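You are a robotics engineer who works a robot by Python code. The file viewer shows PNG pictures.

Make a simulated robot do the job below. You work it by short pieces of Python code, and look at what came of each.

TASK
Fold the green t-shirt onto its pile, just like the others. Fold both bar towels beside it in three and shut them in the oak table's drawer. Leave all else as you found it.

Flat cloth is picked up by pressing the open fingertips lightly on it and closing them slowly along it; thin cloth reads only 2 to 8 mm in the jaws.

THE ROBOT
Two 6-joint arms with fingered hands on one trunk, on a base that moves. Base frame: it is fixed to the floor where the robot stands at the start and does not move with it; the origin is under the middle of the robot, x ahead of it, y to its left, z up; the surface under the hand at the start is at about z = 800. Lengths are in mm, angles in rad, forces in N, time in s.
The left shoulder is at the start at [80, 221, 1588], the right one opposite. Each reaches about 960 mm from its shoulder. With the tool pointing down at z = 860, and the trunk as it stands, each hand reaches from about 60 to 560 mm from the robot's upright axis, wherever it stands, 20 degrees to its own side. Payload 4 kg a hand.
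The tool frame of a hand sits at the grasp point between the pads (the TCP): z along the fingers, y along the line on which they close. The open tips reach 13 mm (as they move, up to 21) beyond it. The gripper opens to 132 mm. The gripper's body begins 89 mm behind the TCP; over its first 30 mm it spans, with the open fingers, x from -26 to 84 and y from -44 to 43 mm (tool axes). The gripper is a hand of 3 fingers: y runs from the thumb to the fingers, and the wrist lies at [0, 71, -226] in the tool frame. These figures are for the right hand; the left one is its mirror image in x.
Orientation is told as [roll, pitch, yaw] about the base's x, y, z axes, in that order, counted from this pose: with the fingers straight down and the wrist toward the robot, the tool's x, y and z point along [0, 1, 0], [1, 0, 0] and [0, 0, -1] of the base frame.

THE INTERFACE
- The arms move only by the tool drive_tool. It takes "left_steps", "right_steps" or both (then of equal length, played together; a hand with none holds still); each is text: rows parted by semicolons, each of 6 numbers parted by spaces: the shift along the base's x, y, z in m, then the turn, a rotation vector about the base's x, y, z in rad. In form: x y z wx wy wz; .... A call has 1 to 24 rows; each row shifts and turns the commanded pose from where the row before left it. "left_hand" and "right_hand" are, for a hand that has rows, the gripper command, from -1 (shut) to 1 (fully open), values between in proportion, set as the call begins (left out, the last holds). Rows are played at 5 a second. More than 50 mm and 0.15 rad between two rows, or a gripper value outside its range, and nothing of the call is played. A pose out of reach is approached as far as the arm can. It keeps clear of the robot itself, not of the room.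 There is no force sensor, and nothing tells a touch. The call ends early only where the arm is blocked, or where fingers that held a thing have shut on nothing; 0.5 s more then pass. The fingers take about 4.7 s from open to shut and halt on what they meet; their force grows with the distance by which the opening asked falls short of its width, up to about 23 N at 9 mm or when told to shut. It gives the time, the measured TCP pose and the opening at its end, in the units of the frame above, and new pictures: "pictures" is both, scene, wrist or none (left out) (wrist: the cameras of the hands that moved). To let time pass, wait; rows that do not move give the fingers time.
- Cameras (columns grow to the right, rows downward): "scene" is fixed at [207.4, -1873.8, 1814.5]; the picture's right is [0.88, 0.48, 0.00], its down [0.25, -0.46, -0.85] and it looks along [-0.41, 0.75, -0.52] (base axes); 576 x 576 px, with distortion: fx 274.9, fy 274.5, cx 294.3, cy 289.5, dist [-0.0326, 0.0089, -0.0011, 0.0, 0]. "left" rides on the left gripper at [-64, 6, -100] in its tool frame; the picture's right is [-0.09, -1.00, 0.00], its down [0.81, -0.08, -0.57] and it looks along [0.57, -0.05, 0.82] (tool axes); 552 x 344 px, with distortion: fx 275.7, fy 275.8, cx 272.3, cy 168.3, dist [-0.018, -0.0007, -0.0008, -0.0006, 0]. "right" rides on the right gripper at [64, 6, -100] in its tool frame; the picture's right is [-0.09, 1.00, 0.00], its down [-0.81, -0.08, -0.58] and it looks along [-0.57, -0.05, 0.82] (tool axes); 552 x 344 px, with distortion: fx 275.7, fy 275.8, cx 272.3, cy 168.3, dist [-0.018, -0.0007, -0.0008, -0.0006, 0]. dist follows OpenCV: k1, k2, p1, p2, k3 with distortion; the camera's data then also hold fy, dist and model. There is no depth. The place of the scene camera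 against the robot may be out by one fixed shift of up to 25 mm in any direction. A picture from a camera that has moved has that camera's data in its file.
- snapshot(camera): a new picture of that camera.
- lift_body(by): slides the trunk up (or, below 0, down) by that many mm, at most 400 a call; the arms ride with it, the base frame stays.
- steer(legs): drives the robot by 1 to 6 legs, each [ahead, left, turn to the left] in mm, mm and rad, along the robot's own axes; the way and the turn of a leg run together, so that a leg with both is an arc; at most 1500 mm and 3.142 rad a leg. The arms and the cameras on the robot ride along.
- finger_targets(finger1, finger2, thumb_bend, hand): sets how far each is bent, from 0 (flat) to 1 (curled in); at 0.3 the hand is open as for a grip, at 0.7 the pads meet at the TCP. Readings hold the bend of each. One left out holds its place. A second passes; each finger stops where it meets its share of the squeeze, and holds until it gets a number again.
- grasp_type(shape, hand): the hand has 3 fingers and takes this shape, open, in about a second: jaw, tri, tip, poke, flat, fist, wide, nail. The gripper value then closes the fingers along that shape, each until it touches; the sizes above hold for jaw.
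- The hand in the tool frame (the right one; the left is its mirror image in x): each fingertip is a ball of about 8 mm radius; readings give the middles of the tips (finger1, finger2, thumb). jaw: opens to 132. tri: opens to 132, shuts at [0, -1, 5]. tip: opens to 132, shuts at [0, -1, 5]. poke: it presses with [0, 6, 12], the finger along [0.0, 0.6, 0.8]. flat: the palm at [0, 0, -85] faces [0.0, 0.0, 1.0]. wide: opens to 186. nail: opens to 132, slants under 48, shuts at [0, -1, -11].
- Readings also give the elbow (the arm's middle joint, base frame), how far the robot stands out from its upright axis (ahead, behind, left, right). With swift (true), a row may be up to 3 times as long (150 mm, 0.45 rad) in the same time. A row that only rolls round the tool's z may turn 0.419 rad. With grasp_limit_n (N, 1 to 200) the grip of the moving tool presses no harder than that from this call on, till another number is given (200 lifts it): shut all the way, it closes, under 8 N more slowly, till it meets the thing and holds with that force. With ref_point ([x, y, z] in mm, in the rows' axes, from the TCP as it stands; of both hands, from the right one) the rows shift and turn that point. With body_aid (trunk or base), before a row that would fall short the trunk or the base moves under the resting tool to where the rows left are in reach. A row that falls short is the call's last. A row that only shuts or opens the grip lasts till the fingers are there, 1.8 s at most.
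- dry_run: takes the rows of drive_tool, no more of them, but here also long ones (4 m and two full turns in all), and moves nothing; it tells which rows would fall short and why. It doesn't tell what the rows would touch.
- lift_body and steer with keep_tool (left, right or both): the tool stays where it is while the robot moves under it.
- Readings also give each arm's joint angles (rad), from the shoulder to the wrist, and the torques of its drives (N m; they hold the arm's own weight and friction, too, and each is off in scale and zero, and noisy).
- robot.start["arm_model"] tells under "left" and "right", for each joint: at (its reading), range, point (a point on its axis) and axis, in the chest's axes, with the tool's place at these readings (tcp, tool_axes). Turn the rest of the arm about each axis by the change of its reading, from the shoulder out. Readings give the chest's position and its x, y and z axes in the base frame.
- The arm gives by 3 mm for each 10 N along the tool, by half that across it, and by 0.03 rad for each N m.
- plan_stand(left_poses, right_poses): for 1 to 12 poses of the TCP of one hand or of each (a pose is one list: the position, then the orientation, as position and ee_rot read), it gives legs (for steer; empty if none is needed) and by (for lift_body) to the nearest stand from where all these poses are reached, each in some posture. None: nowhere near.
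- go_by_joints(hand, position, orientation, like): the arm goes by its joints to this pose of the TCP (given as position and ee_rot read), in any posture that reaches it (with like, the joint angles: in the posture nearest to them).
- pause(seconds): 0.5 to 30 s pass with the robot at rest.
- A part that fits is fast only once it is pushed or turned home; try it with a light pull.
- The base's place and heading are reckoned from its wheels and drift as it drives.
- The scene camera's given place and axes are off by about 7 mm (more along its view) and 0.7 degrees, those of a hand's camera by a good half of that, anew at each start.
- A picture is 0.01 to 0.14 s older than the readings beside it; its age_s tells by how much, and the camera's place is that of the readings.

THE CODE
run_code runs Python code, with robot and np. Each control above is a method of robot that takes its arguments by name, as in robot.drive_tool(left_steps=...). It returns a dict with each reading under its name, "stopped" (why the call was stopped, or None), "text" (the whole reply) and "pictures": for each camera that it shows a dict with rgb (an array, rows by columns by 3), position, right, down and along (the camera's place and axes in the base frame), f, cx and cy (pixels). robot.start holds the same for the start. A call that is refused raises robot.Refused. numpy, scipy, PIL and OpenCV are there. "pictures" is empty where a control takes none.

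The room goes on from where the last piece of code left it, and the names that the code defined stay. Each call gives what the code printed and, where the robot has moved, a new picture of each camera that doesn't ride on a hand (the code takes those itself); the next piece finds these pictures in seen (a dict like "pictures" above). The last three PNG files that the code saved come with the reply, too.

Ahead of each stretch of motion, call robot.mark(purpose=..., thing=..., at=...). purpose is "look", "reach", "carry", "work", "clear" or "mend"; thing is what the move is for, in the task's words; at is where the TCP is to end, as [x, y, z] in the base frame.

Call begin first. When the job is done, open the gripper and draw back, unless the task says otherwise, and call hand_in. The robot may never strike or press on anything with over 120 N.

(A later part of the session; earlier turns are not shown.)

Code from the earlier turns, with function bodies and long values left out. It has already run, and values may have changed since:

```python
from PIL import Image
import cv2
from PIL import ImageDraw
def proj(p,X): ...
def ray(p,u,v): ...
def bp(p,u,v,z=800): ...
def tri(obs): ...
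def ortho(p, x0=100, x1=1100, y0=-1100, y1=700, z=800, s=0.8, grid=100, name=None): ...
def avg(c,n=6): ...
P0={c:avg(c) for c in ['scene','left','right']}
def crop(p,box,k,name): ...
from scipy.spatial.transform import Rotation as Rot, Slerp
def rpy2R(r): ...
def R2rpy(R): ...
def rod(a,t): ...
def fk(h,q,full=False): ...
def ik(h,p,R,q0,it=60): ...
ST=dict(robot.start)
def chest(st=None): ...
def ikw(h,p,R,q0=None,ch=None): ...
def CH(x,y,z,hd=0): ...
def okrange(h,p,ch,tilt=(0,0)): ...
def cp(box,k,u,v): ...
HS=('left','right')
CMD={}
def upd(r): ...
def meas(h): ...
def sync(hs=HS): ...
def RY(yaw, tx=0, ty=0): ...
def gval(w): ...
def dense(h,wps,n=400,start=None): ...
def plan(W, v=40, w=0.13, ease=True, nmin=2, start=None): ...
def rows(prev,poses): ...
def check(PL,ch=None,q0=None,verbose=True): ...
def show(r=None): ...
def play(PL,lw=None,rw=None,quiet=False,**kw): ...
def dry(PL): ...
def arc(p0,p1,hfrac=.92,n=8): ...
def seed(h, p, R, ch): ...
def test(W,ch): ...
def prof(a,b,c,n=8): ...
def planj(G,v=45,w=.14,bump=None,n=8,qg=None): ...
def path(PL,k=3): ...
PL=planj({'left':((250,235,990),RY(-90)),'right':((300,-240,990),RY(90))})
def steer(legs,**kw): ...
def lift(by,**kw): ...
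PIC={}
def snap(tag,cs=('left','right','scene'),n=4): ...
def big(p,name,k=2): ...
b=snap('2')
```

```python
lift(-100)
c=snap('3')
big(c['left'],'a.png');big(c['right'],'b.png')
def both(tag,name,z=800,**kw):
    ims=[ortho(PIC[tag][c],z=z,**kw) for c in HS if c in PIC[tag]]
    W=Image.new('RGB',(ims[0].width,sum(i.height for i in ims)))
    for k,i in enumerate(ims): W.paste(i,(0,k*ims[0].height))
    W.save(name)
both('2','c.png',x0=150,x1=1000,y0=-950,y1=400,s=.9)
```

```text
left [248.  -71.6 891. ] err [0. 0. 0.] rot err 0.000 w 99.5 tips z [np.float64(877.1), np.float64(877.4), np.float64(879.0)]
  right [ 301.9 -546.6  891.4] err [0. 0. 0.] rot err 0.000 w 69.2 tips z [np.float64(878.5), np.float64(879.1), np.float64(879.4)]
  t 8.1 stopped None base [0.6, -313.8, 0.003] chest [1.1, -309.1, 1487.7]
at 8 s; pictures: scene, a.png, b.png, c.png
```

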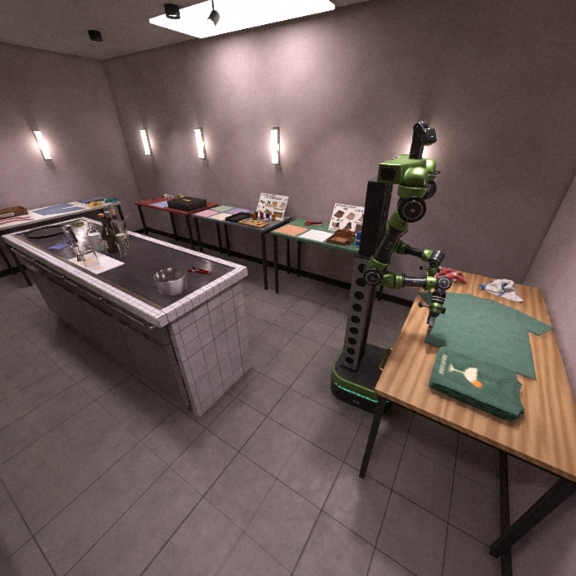

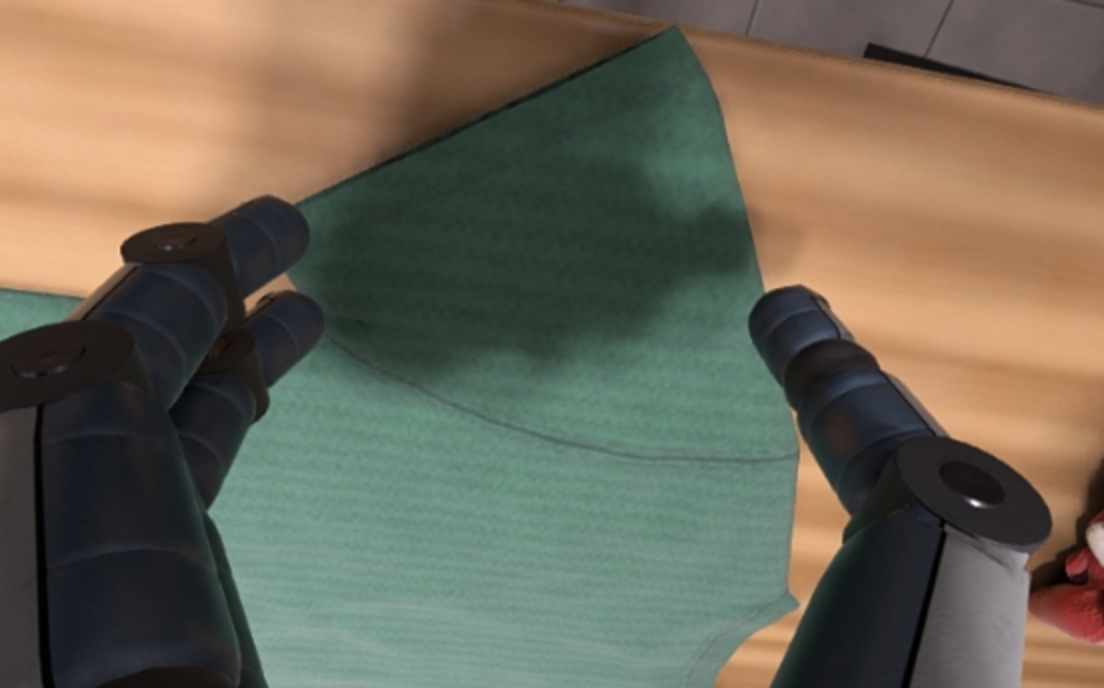

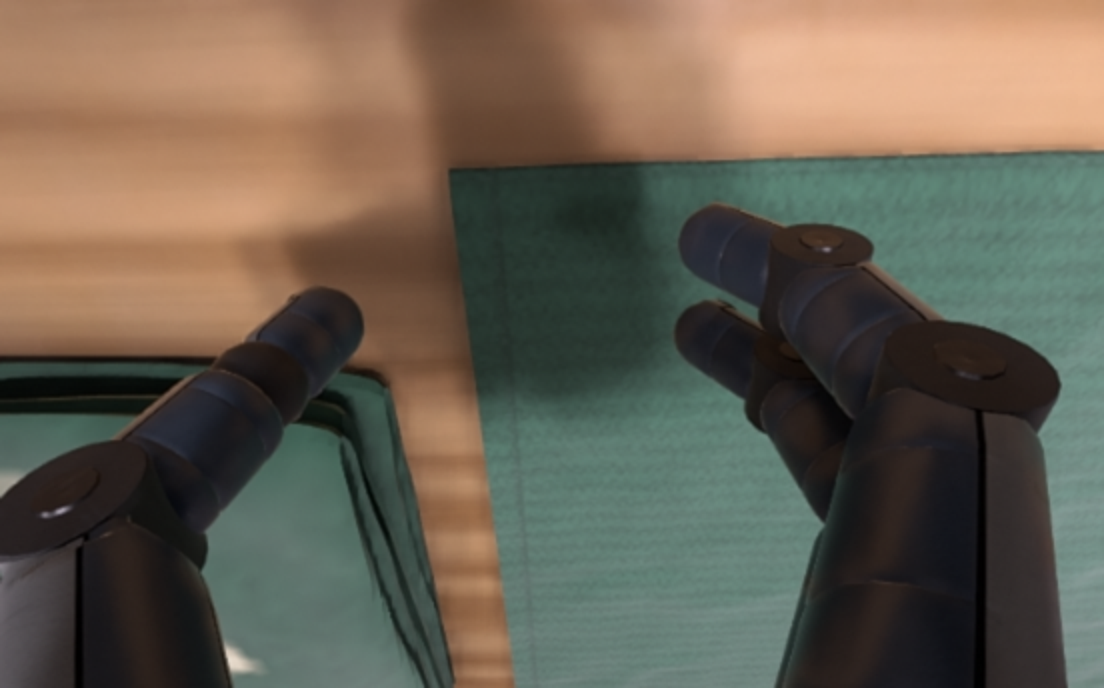

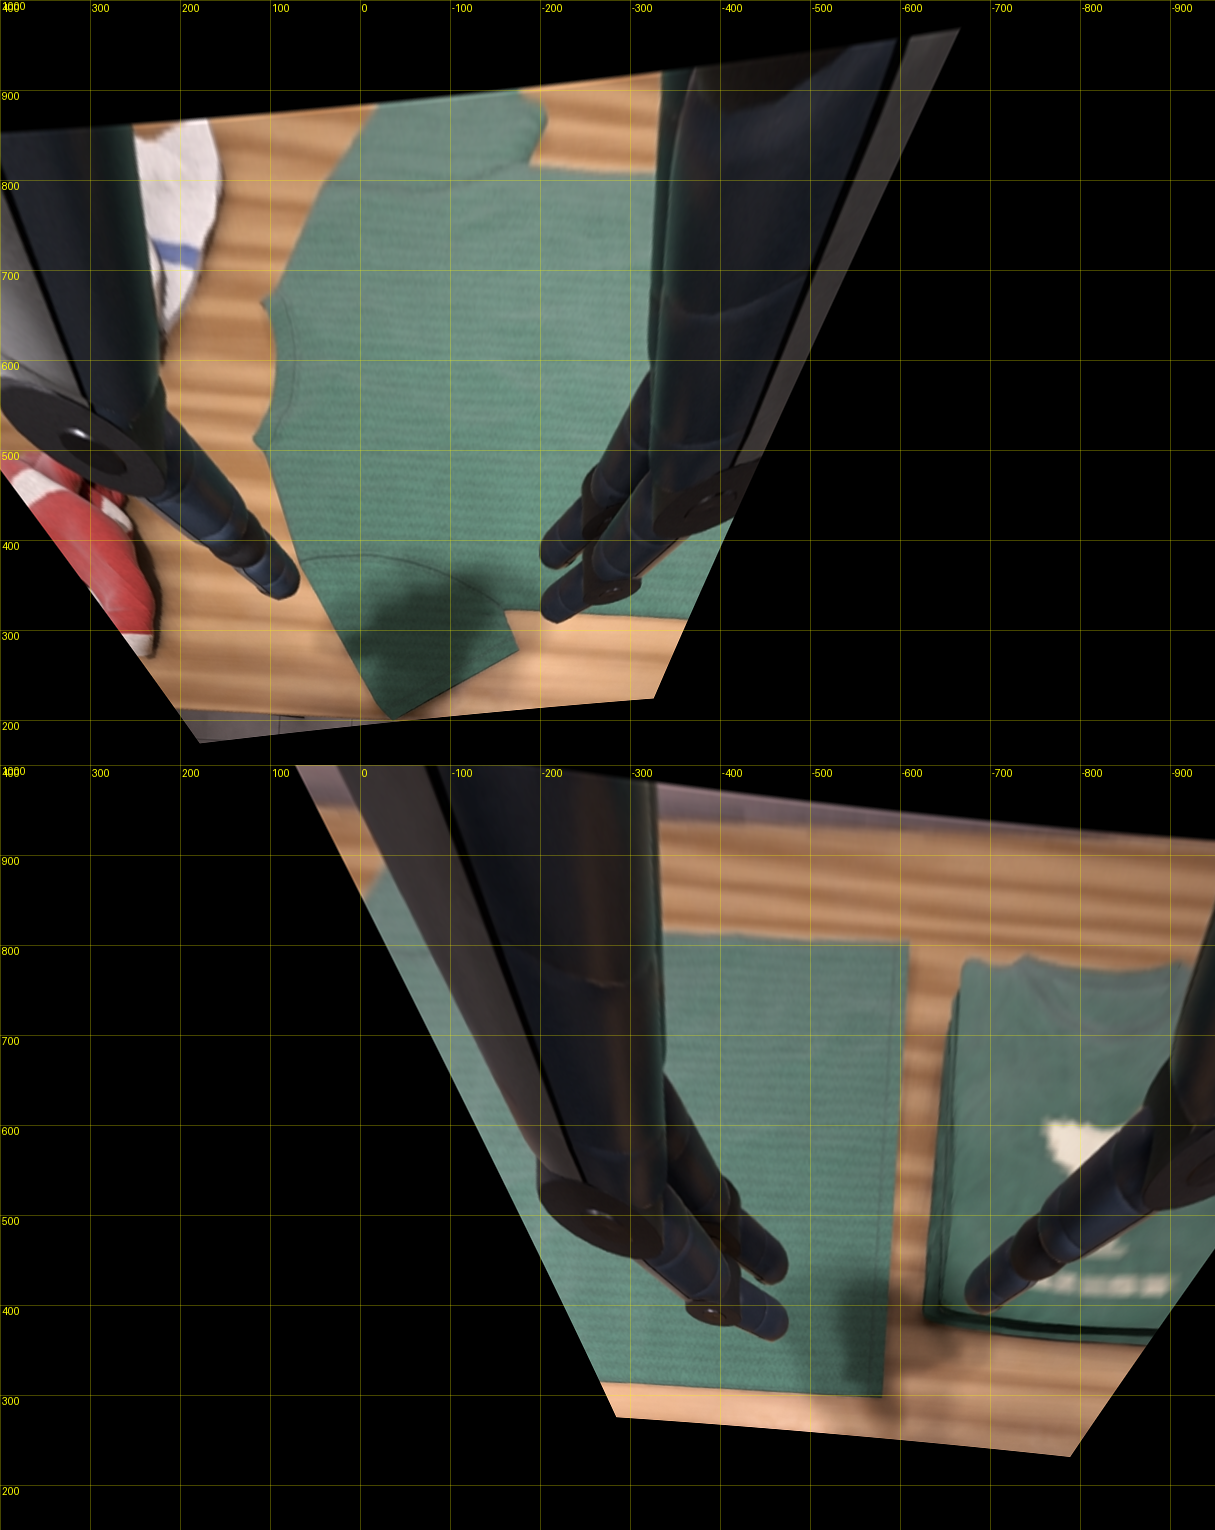

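```python
def h2(u,v,k=2): return u/k-.5,v/k-.5
def T(*obs):
    X,e=tri([(PIC[t][c],*h2(u,v)) for t,c,u,v in obs]);return X,e
print('tip',T(('2','left',636,4),('3','left',677,26)))
print('neck n',T(('2','left',753,483),('3','left',798,604),('0','left',597,359)))
print('neck n',T(('2','left',753,483),('3','left',798,604)))
print('neck f',T(('2','left',694,589),('0','left',379,332)))
print('sh',T(('2','left',741,340),('3','left',798,456)))
print('hem',T(('2','right',478,104),('3','right',449,169)))
print('hem',T(('2','right',478,104),('3','right',449,169),('0','right',408,472)))
def sweep(pa,pb,x0,x1,y0,y1,zs=np.arange(785,820,1.),s=1.5):
    out=[]
    for z in zs:
        A=[]
        for p in(pa,pb):
            g=np.array(ortho(p,x0,x1,y0,y1,z,s,0).convert('L'),np.float32);g=cv2.GaussianBlur(g,(0,0),1)-cv2.GaussianBlur(g,(0,0),5);A.append(g)
        m=8;r=cv2.matchTemplate(A[0],A[1][m:-m,m:-m],cv2.TM_CCOEFF_NORMED);i=np.unravel_index(r.argmax(),r.shape)
        out.append((round(float(r.max()),3),z,(np.array(i)-m)/s))
    return sorted(out,key=lambda t:-t[0])[:3]
print(sweep(PIC['2']['left'],PIC['3']['left'],230,420,-120,30))
print(sweep(PIC['2']['right'],PIC['3']['right'],285,450,-590,-500))
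for nm,c,uv in [('cuffN','left',(342,148)),('armN','left',(378,229)),('tipN','left',(636,4)),('armF','left',(388,653)),('cuffF','left',(374,672)),('neckN','left',(753,483)),('neckF','left',(694,589)),('hemN','right',(478,104)),('hemF','right',(526,626))]:
    print(nm,bp(PIC['2'][c],*h2(*uv),802))
```

```text
tip (array([199.16, -36.08, 798.92]), [array([ 0. , -0.1]), array([-0.1,  0.2])])
neck n (array([513.46, 120.09, 797.51]), [array([0.2, 0.2]), array([0.2, 0.1]), array([ 0. , -0.5])])
neck n (array([513.01, 119.54, 797.63]), [array([-0.,  0.]), array([-0., -0.])])
neck f (array([666.13, 111.1 , 798.01]), [array([0. , 0.1]), array([-0. , -0.1])])
sh (array([375.75,  66.47, 800.74]), [array([ 0.1, -0.1]), array([-0.2,  0.1])])
hem (array([ 296.75, -579.34,  799.62]), [array([0.2, 0.1]), array([-0.3, -0.2])])
hem (array([ 293.04, -576.74,  805.87]), [array([ 1.7, -2.7]), array([ 1.2, -2.9]), array([4. , 2.7])])
[(0.632, np.float64(802.0), array([0., 0.])), (0.631, np.float64(803.0), array([0., 0.])), (0.628, np.float64(801.0), array([0.67, 0.  ]))]
[(0.829, np.float64(812.0), array([-1.33,  1.33])), (0.824, np.float64(813.0), array([-1.33,  1.33])), (0.823, np.float64(811.0), array([-1.33,  1.33]))]
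cuffN [ 277.06 -175.51  802.  ]
armN [ 320.66 -160.25  802.  ]
tipN [199.11 -36.57 802.  ]
armF [ 813.42 -187.45  802.  ]
cuffF [ 859.79 -206.2   802.  ]
neckN [508.12 116.59 802.  ]
neckF [659.43 108.34 802.  ]
hemN [ 296.13 -579.22  802.  ]
hemF [ 797.33 -610.09  802.  ]
at 8 s; pictures: none, as the robot has not moved
```

```python
O=np.array([548.,-595.]);VV=np.array([.0583,.9983]);UU=np.array([.9983,-.0583])
def sh(u,v,z): return np.r_[O+u*UU+v*VV,z]
def show(r=None):
    for h in HS:
        p,R=meas(h)
        print(' ',h,p,'err',p-CMD[h][0],'rot %.3f'%Rot.from_matrix(R@CMD[h][1].T).magnitude(),'w',ST[h+'_gripper_width'],'tipz',np.array([(p+R@np.array(t))[2]-8 for t in ST[h+'_fingertips']]).round(1),'tq',ST[h+'_joint torques'])
    print('  t',ST['t'],'stopped',ST['stopped'],'base',ST['robot x, y, heading'],'chest',ST['chest position'])
def go(L=None,R=None,v=40,w=.13,lw=None,rw=None,nmin=2,force=False,quiet=False,pad=0,**kw):
    W={}
    if L is not None: W['left']=L if isinstance(L,list) else [L]
    if R is not None: W['right']=R if isinstance(R,list) else [R]
    PL=plan(W,v=v,w=w,nmin=nmin)
    for h in PL: PL[h]+= [PL[h][-1]]*pad
    ok,_=check(PL,verbose=False)
    if not ok and not force: check(PL);raise RuntimeError('not reachable')
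    return play(PL,lw,rw,quiet=quiet,**kw)
def rel(h,dx=0,dy=0,dz=0): return (CMD[h][0]+[dx,dy,dz],None)
robot.mark(purpose='reach',thing='green t-shirt',at=[252,-75,812])
go((sh(-326,502,818),RY(-93)),(sh(-232,40,818),RY(87)),v=15,lw=50,rw=50,pad=2)
for k in range(3):
    go(rel('left',dz=-2),rel('right',dz=-2),nmin=1)
a=snap('4',HS);big(a['left'],'a.png');big(a['right'],'b.png')
```

```text
left [251.7 -74.5 818.4] err [-0.12  0.35  0.4 ] rot 0.007 w 49.0 tipz [805.7 805.1 806.1] tq [0.83, 0.24, -0.19, 8.38, -0.64, -0.35, 0.01]
  right [ 318.2 -541.6  817.9] err [-0.53 -0.06 -0.1 ] rot 0.004 w 50.2 tipz [804.5 805.1 805.1] tq [1.13, 2.16, -0.04, 6.61, -0.43, -0.1, 0.17]
  t 10.0 stopped None base [0.6, -313.8, 0.003] chest [1.4, -309.1, 1487.8]
  left [251.3 -74.7 816.4] err [-0.52  0.15  0.4 ] rot 0.007 w 49.1 tipz [803.7 803.1 804.7] tq [1.16, -0.17, -0.21, 7.54, -0.49, -0.3, -0.05]
  right [ 318.4 -541.6  816. ] err [-0.33 -0.06  0.  ] rot 0.005 w 50.2 tipz [802.7 803.2 803.1] tq [0.53, 2.69, -0.29, 6.24, -0.4, -0.05, 0.17]
  t 10.8 stopped None base [0.6, -313.8, 0.003] chest [1.1, -309.0, 1487.8]
  left [251.4 -74.6 815.6] err [-0.42  0.25  1.6 ] rot 0.007 w 50.0 tipz [803.1 801.8 803.8] tq [0.52, -0.58, -0.42, 7.17, -0.34, -0.2, 0.12]
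  right [ 318.2 -541.8  815.3] err [-0.53 -0.26  1.3 ] rot 0.007 w 50.3 tipz [802.  802.6 802.4] tq [1.23, 0.55, -0.1, 5.32, -0.3, -0.2, 0.04]
  t 11.6 stopped None base [0.6, -313.8, 0.003] chest [0.6, -309.0, 1487.9]
  left [251.5 -74.6 815.8] err [-0.32  0.25  3.8 ] rot 0.005 w 49.3 tipz [803.2 801.9 804.1] tq [0.34, -0.55, -0.58, 4.73, -0.02, 0.16, 0.2]
  right [ 318.2 -541.8  815.3] err [-0.53 -0.26  3.3 ] rot 0.009 w 49.6 tipz [802.1 802.7 802.3] tq [0.94, 1.49, -0.06, 4.15, -0.09, 0.12, 0.21]
  t 12.2 stopped None base [0.6, -313.8, 0.003] chest [0.1, -309.2, 1488.0]
at 12 s; pictures: scene, a.png, b.png
```

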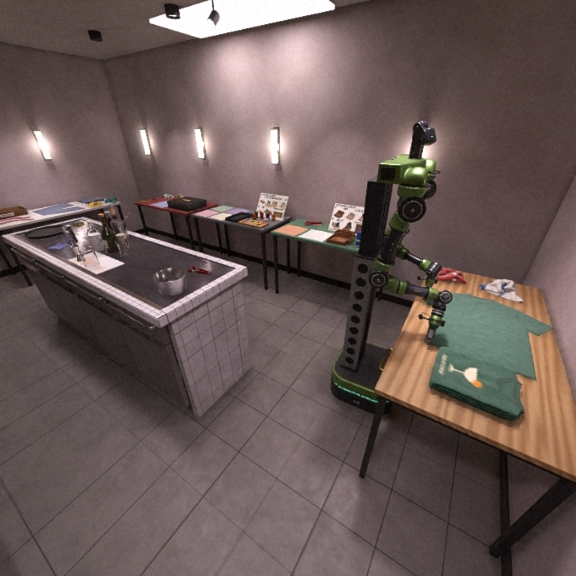

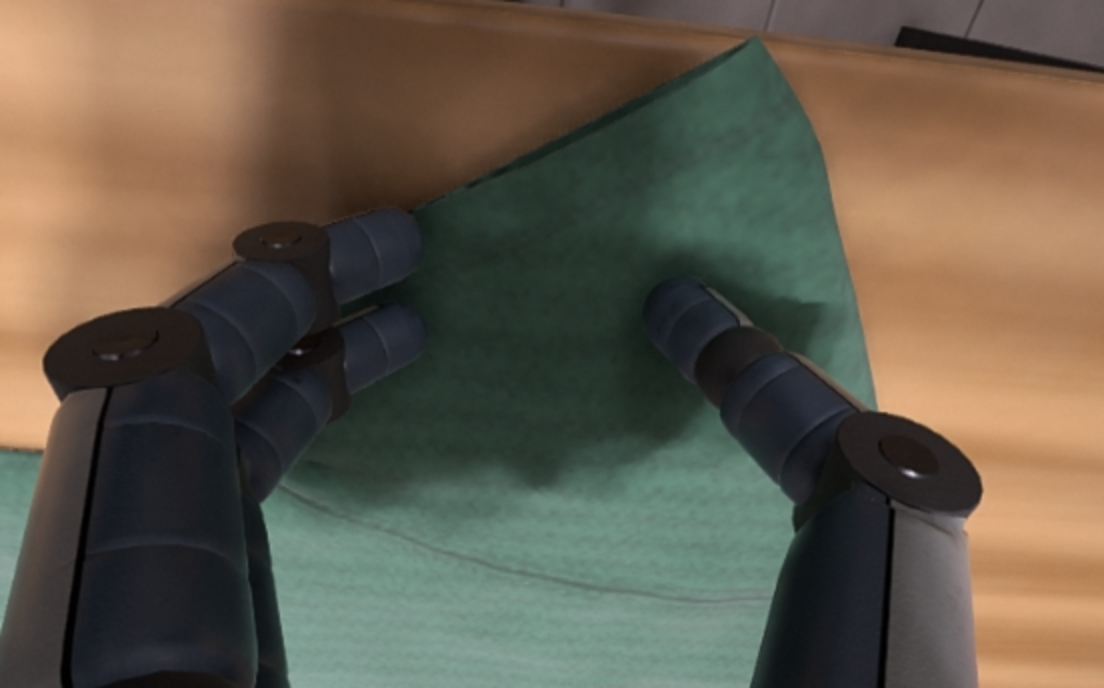

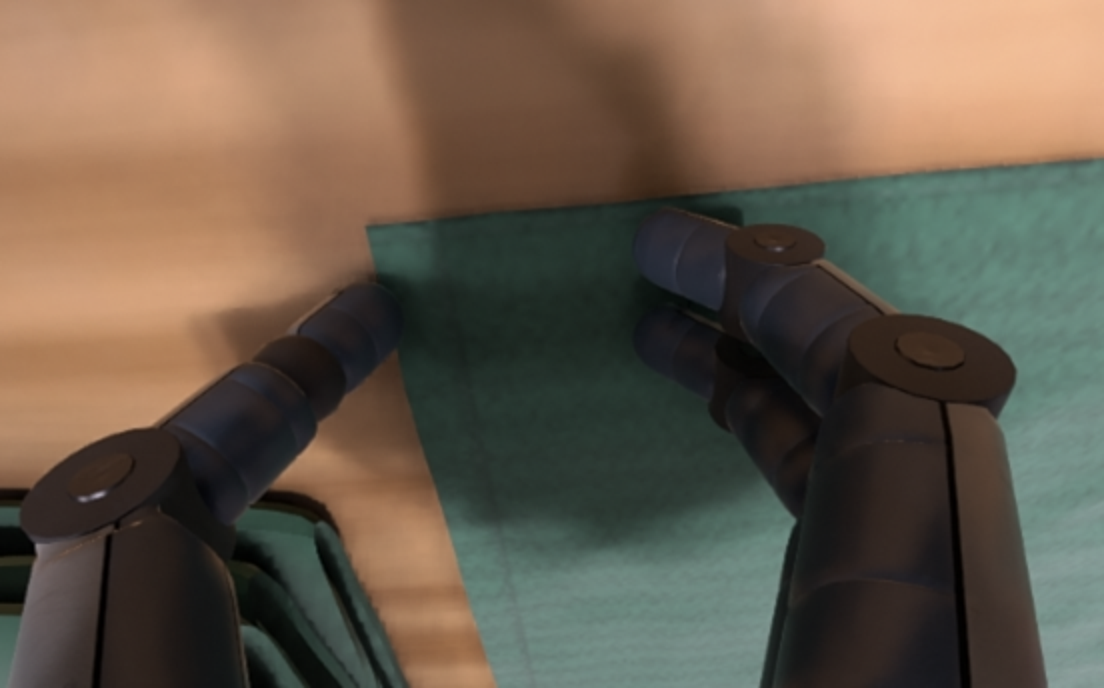

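```python
def overlay(p,st,h,name,k=2,pts=None):
    I=Image.fromarray(p['rgb']).resize((int(p['rgb'].shape[1]*k),int(p['rgb'].shape[0]*k)),Image.BICUBIC);D=ImageDraw.Draw(I)
    P_=np.array(st[h+'_position']);R=rpy2R(st[h+'_ee_rot'])
    for t in st[h+'_fingertips']:
        X=P_+R@np.array(t);u,v=(proj(p,X)+.5)*k;r=8*p['f']/((X-p['position'])@p['along'])*k
        D.ellipse([u-r,v-r,u+r,v+r],outline=(255,255,0))
    for X in (pts or []):
        u,v=(proj(p,X)+.5)*k;D.ellipse([u-3,v-3,u+3,v+3],fill=(255,0,0))
    if name: I.save(name)
    return I
def stack(ims,name,hor=False):
    if hor:
        W=Image.new('RGB',(sum(i.width for i in ims),max(i.height for i in ims)));x=0
        for i in ims: W.paste(i,(x,0));x+=i.width
    else:
        W=Image.new('RGB',(max(i.width for i in ims),sum(i.height for i in ims)));y=0
        for i in ims: W.paste(i,(0,y));y+=i.height
    W.save(name)
def bg(p,k=2): return Image.fromarray(p['rgb']).resize((int(p['rgb'].shape[1]*k),int(p['rgb'].shape[0]*k)),Image.BICUBIC)
def hands(tag,name,k=1.6): stack([bg(PIC[tag][h],k) for h in HS if h in PIC[tag]],name)
stack([overlay(PIC['4'][h],PIC['4']['st'],h,None,1.6) for h in HS],'a.png')
def hold(n,hs=HS,dz=0,**kw):
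    return play({h:[(CMD[h][0]+[0,0,dz],CMD[h][1])]*n for h in hs},**kw)
hold(11,dz=1,lw=0,rw=0)
print(ST['left_fingertips'],ST['right_fingertips'])
snap('5',HS);hands('5','b.png')
robot.mark(purpose='work',thing='green t-shirt',at=list(sh(65,502,825)))
go(rel('left',4,0,45),rel('right',3,0,28),v=15)
snap('6');hands('6','c.png')
```

```text
left [252.3 -75.3 816.3] err [ 0.48 -0.45  3.3 ] rot 0.004 w 0.0 tipz [802.3 803.  804.5] tq [1.25, -0.94, -0.16, 4.12, -0.45, -0.38, -0.04]
  right [ 318.4 -541.1  816. ] err [-0.33  0.44  3.  ] rot 0.005 w 0.0 tipz [802.5 802.4 803.1] tq [0.82, 0.51, 0.3, 4.4, -0.64, -0.21, 0.17]
  t 14.9 stopped None base [0.5, -313.8, 0.003] chest [0.3, -309.3, 1487.8]
[[-11.8, 8.0, 6.0], [12.0, 12.4, 5.3], [-0.1, -5.9, 3.8]] [[11.8, 9.4, 5.5], [-12.2, 13.4, 5.7], [0.5, -2.4, 4.9]]
  left [255.8 -75.  858.1] err [-0.02 -0.15  0.1 ] rot 0.004 w 0.0 tipz [844.  845.4 845.4] tq [1.07, -1.04, -0.41, 9.44, -0.87, -0.74, -0.03]
  right [ 321.3 -541.4  840.7] err [-0.43  0.14 -0.3 ] rot 0.002 w 0.0 tipz [828.9 827.  829.6] tq [0.19, 2.06, 0.0, 6.84, -0.58, -0.26, 0.1]
  t 16.8 stopped None base [0.6, -313.8, 0.003] chest [1.5, -309.2, 1487.8]
at 17 s; pictures: scene, a.png, b.png, c.png
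```

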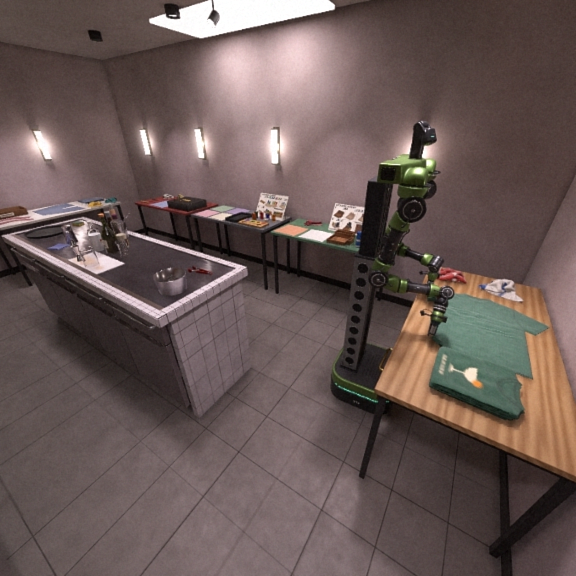

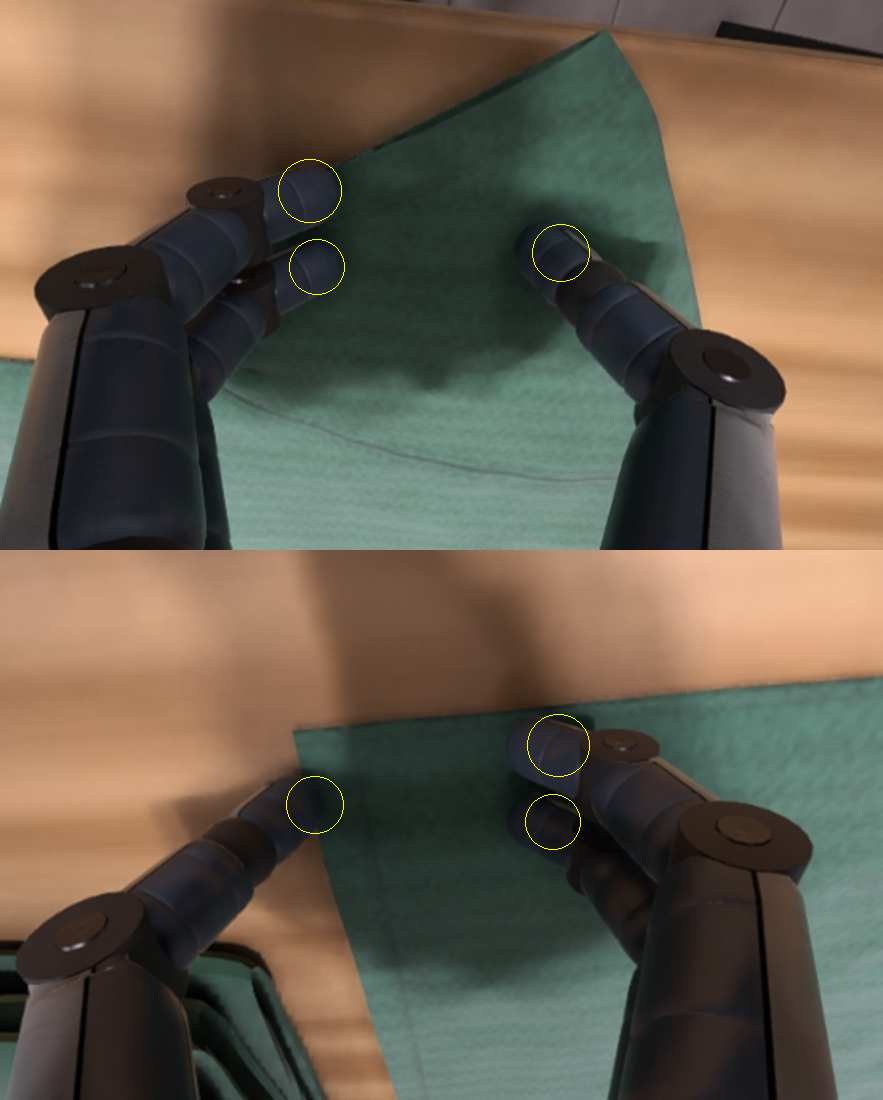

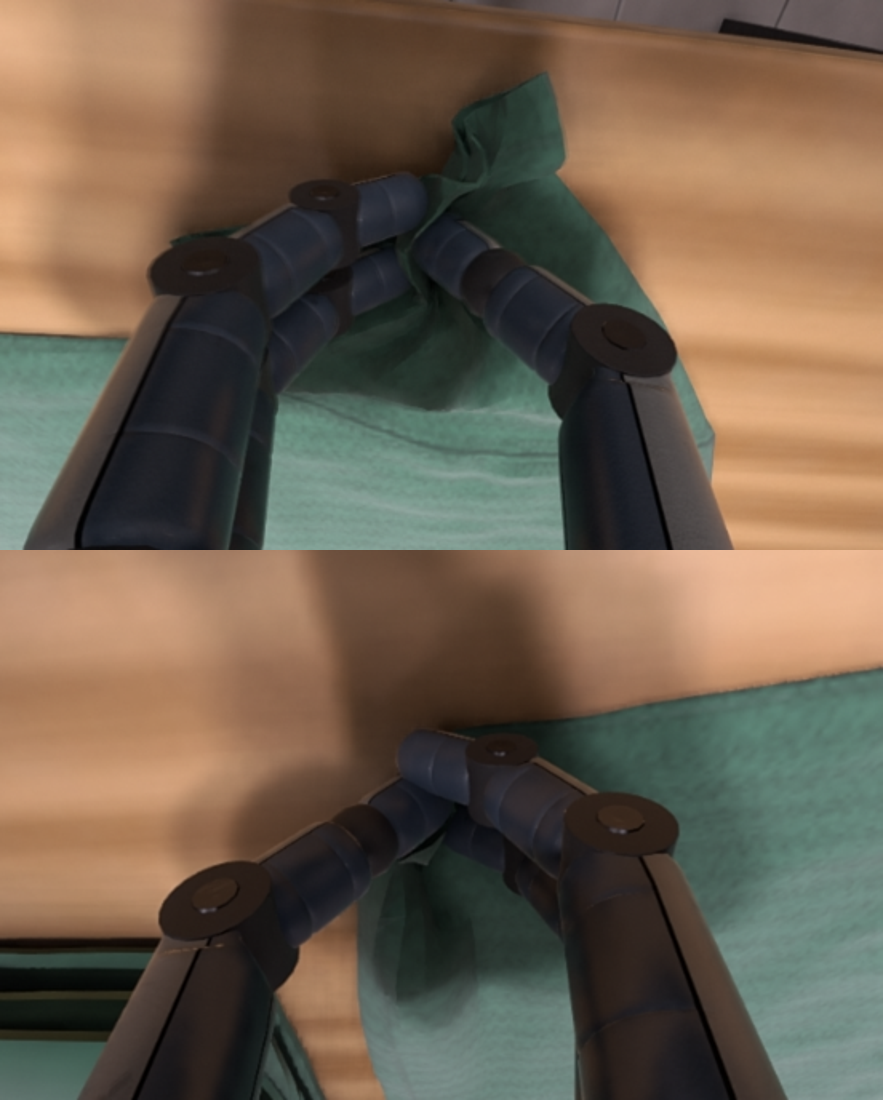

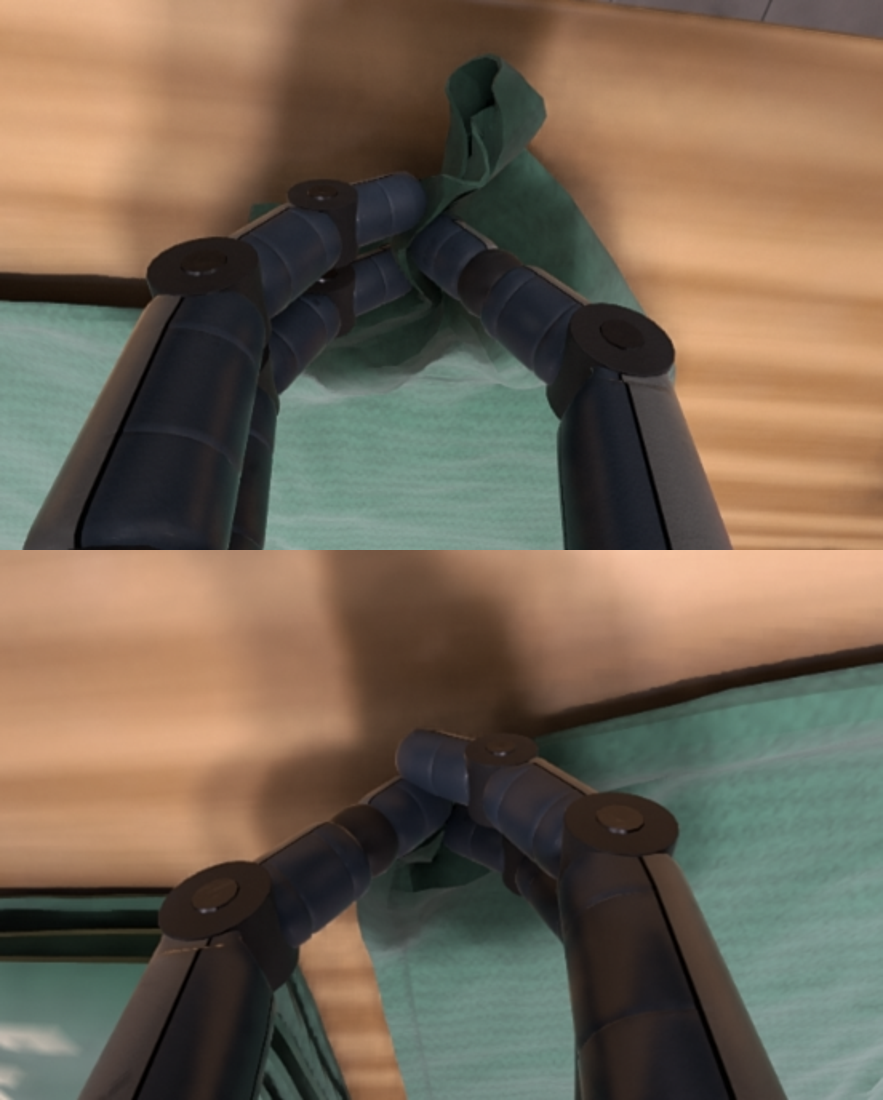

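```python
stack([ortho(PIC[t]['scene'],x0=150,x1=1000,y0=-750,y1=250,s=.9) for t in ('3','6')],'a.png')
crop(PIC['6']['scene'],(400,260,576,400),7,'b.png')
stack([bg(PIC[t]['right'],1).crop((180,80,400,260)).resize((880,720),Image.BICUBIC).point(lambda v:min(255,int(255*(v/255)**.6))) for t in ('5','6')],'c.png')
```

```text
at 17 s; pictures: a.png, b.png, c.png
```

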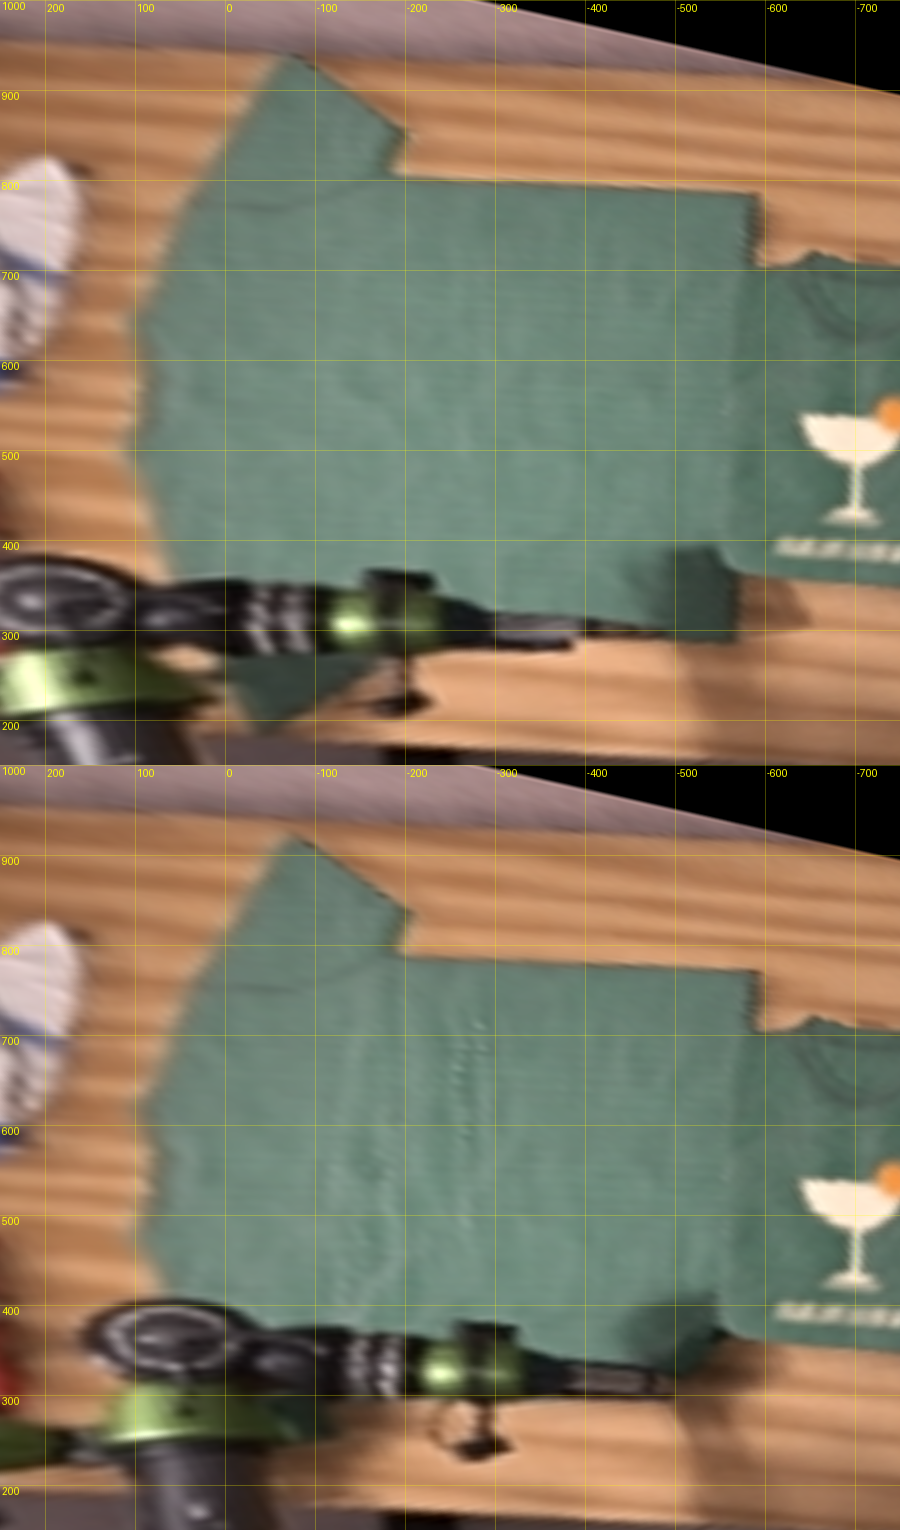

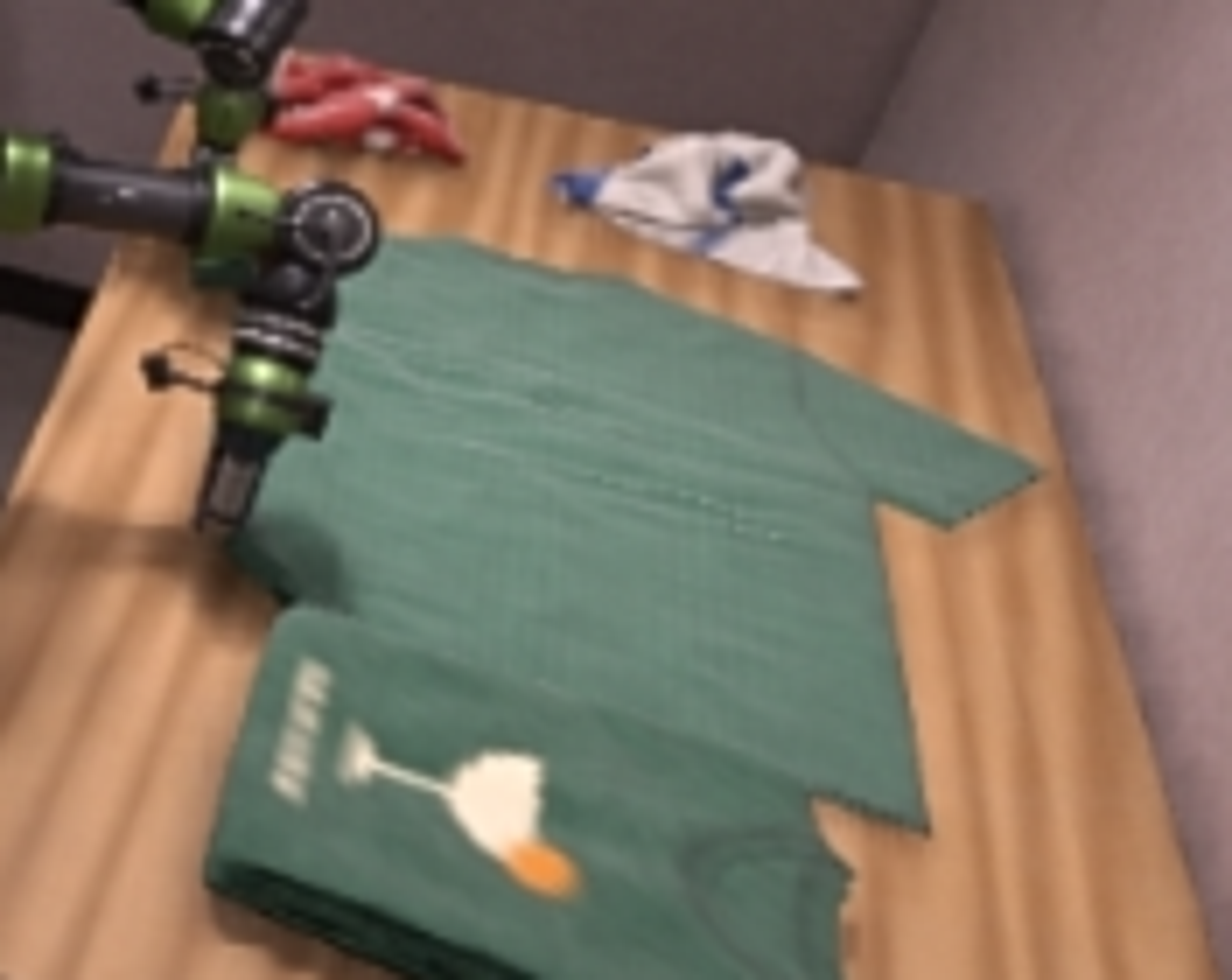

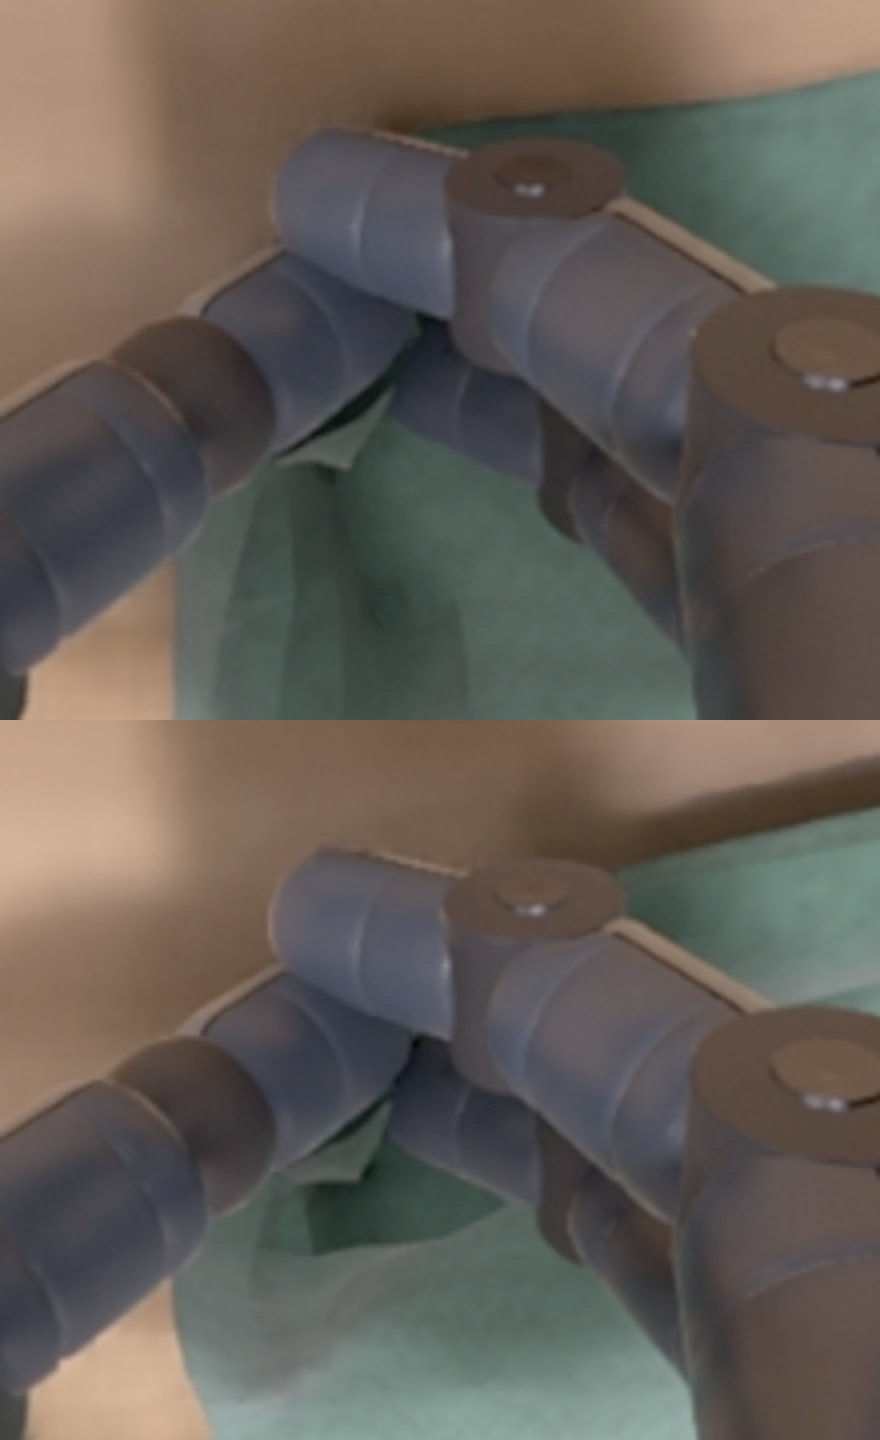

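```python
PIC['0']['st']=dict(robot.start)
def gam(I,g=.6): return I.point(lambda v:min(255,int(255*(v/255)**g)))
for h,nm in (('left','a.png'),('right','b.png')):
    ims=[gam(overlay(PIC[t][h],PIC[t]['st'],h,None,3)).crop((130,260,1500,600)) for t in ('0','2','3','4')]
    stack(ims,nm)
    for t in ('0','2','3','4'): print(h,t,PIC[t]['st'][h+'_fingertips'],PIC[t]['st'][h+'_gripper_width'])
```

```text
left 0 [[-12.1, 74.2, 5.7], [11.8, 74.4, 4.9], [0.4, -75.1, 4.6]] 131.9
left 2 [[-11.8, 56.5, 6.0], [12.3, 56.9, 5.7], [-0.3, -58.8, 3.9]] 99.5
left 3 [[-11.8, 56.5, 6.0], [12.3, 56.9, 5.7], [-0.3, -58.8, 3.9]] 99.5
left 4 [[-12.0, 33.4, 4.7], [12.3, 33.2, 5.8], [-0.2, -34.9, 3.7]] 49.3
right 0 [[12.3, 73.6, 4.4], [-12.3, 73.8, 5.7], [-0.3, -75.6, 4.4]] 131.9
right 2 [[12.1, 42.5, 5.1], [-12.1, 41.9, 4.6], [-0.1, -44.3, 3.8]] 69.2
right 3 [[12.1, 42.5, 5.1], [-12.1, 41.9, 4.6], [-0.1, -44.3, 3.8]] 69.2
right 4 [[12.0, 33.3, 5.5], [-12.0, 33.2, 4.9], [0.2, -34.0, 4.7]] 49.6
at 17 s; pictures: a.png, b.png
```

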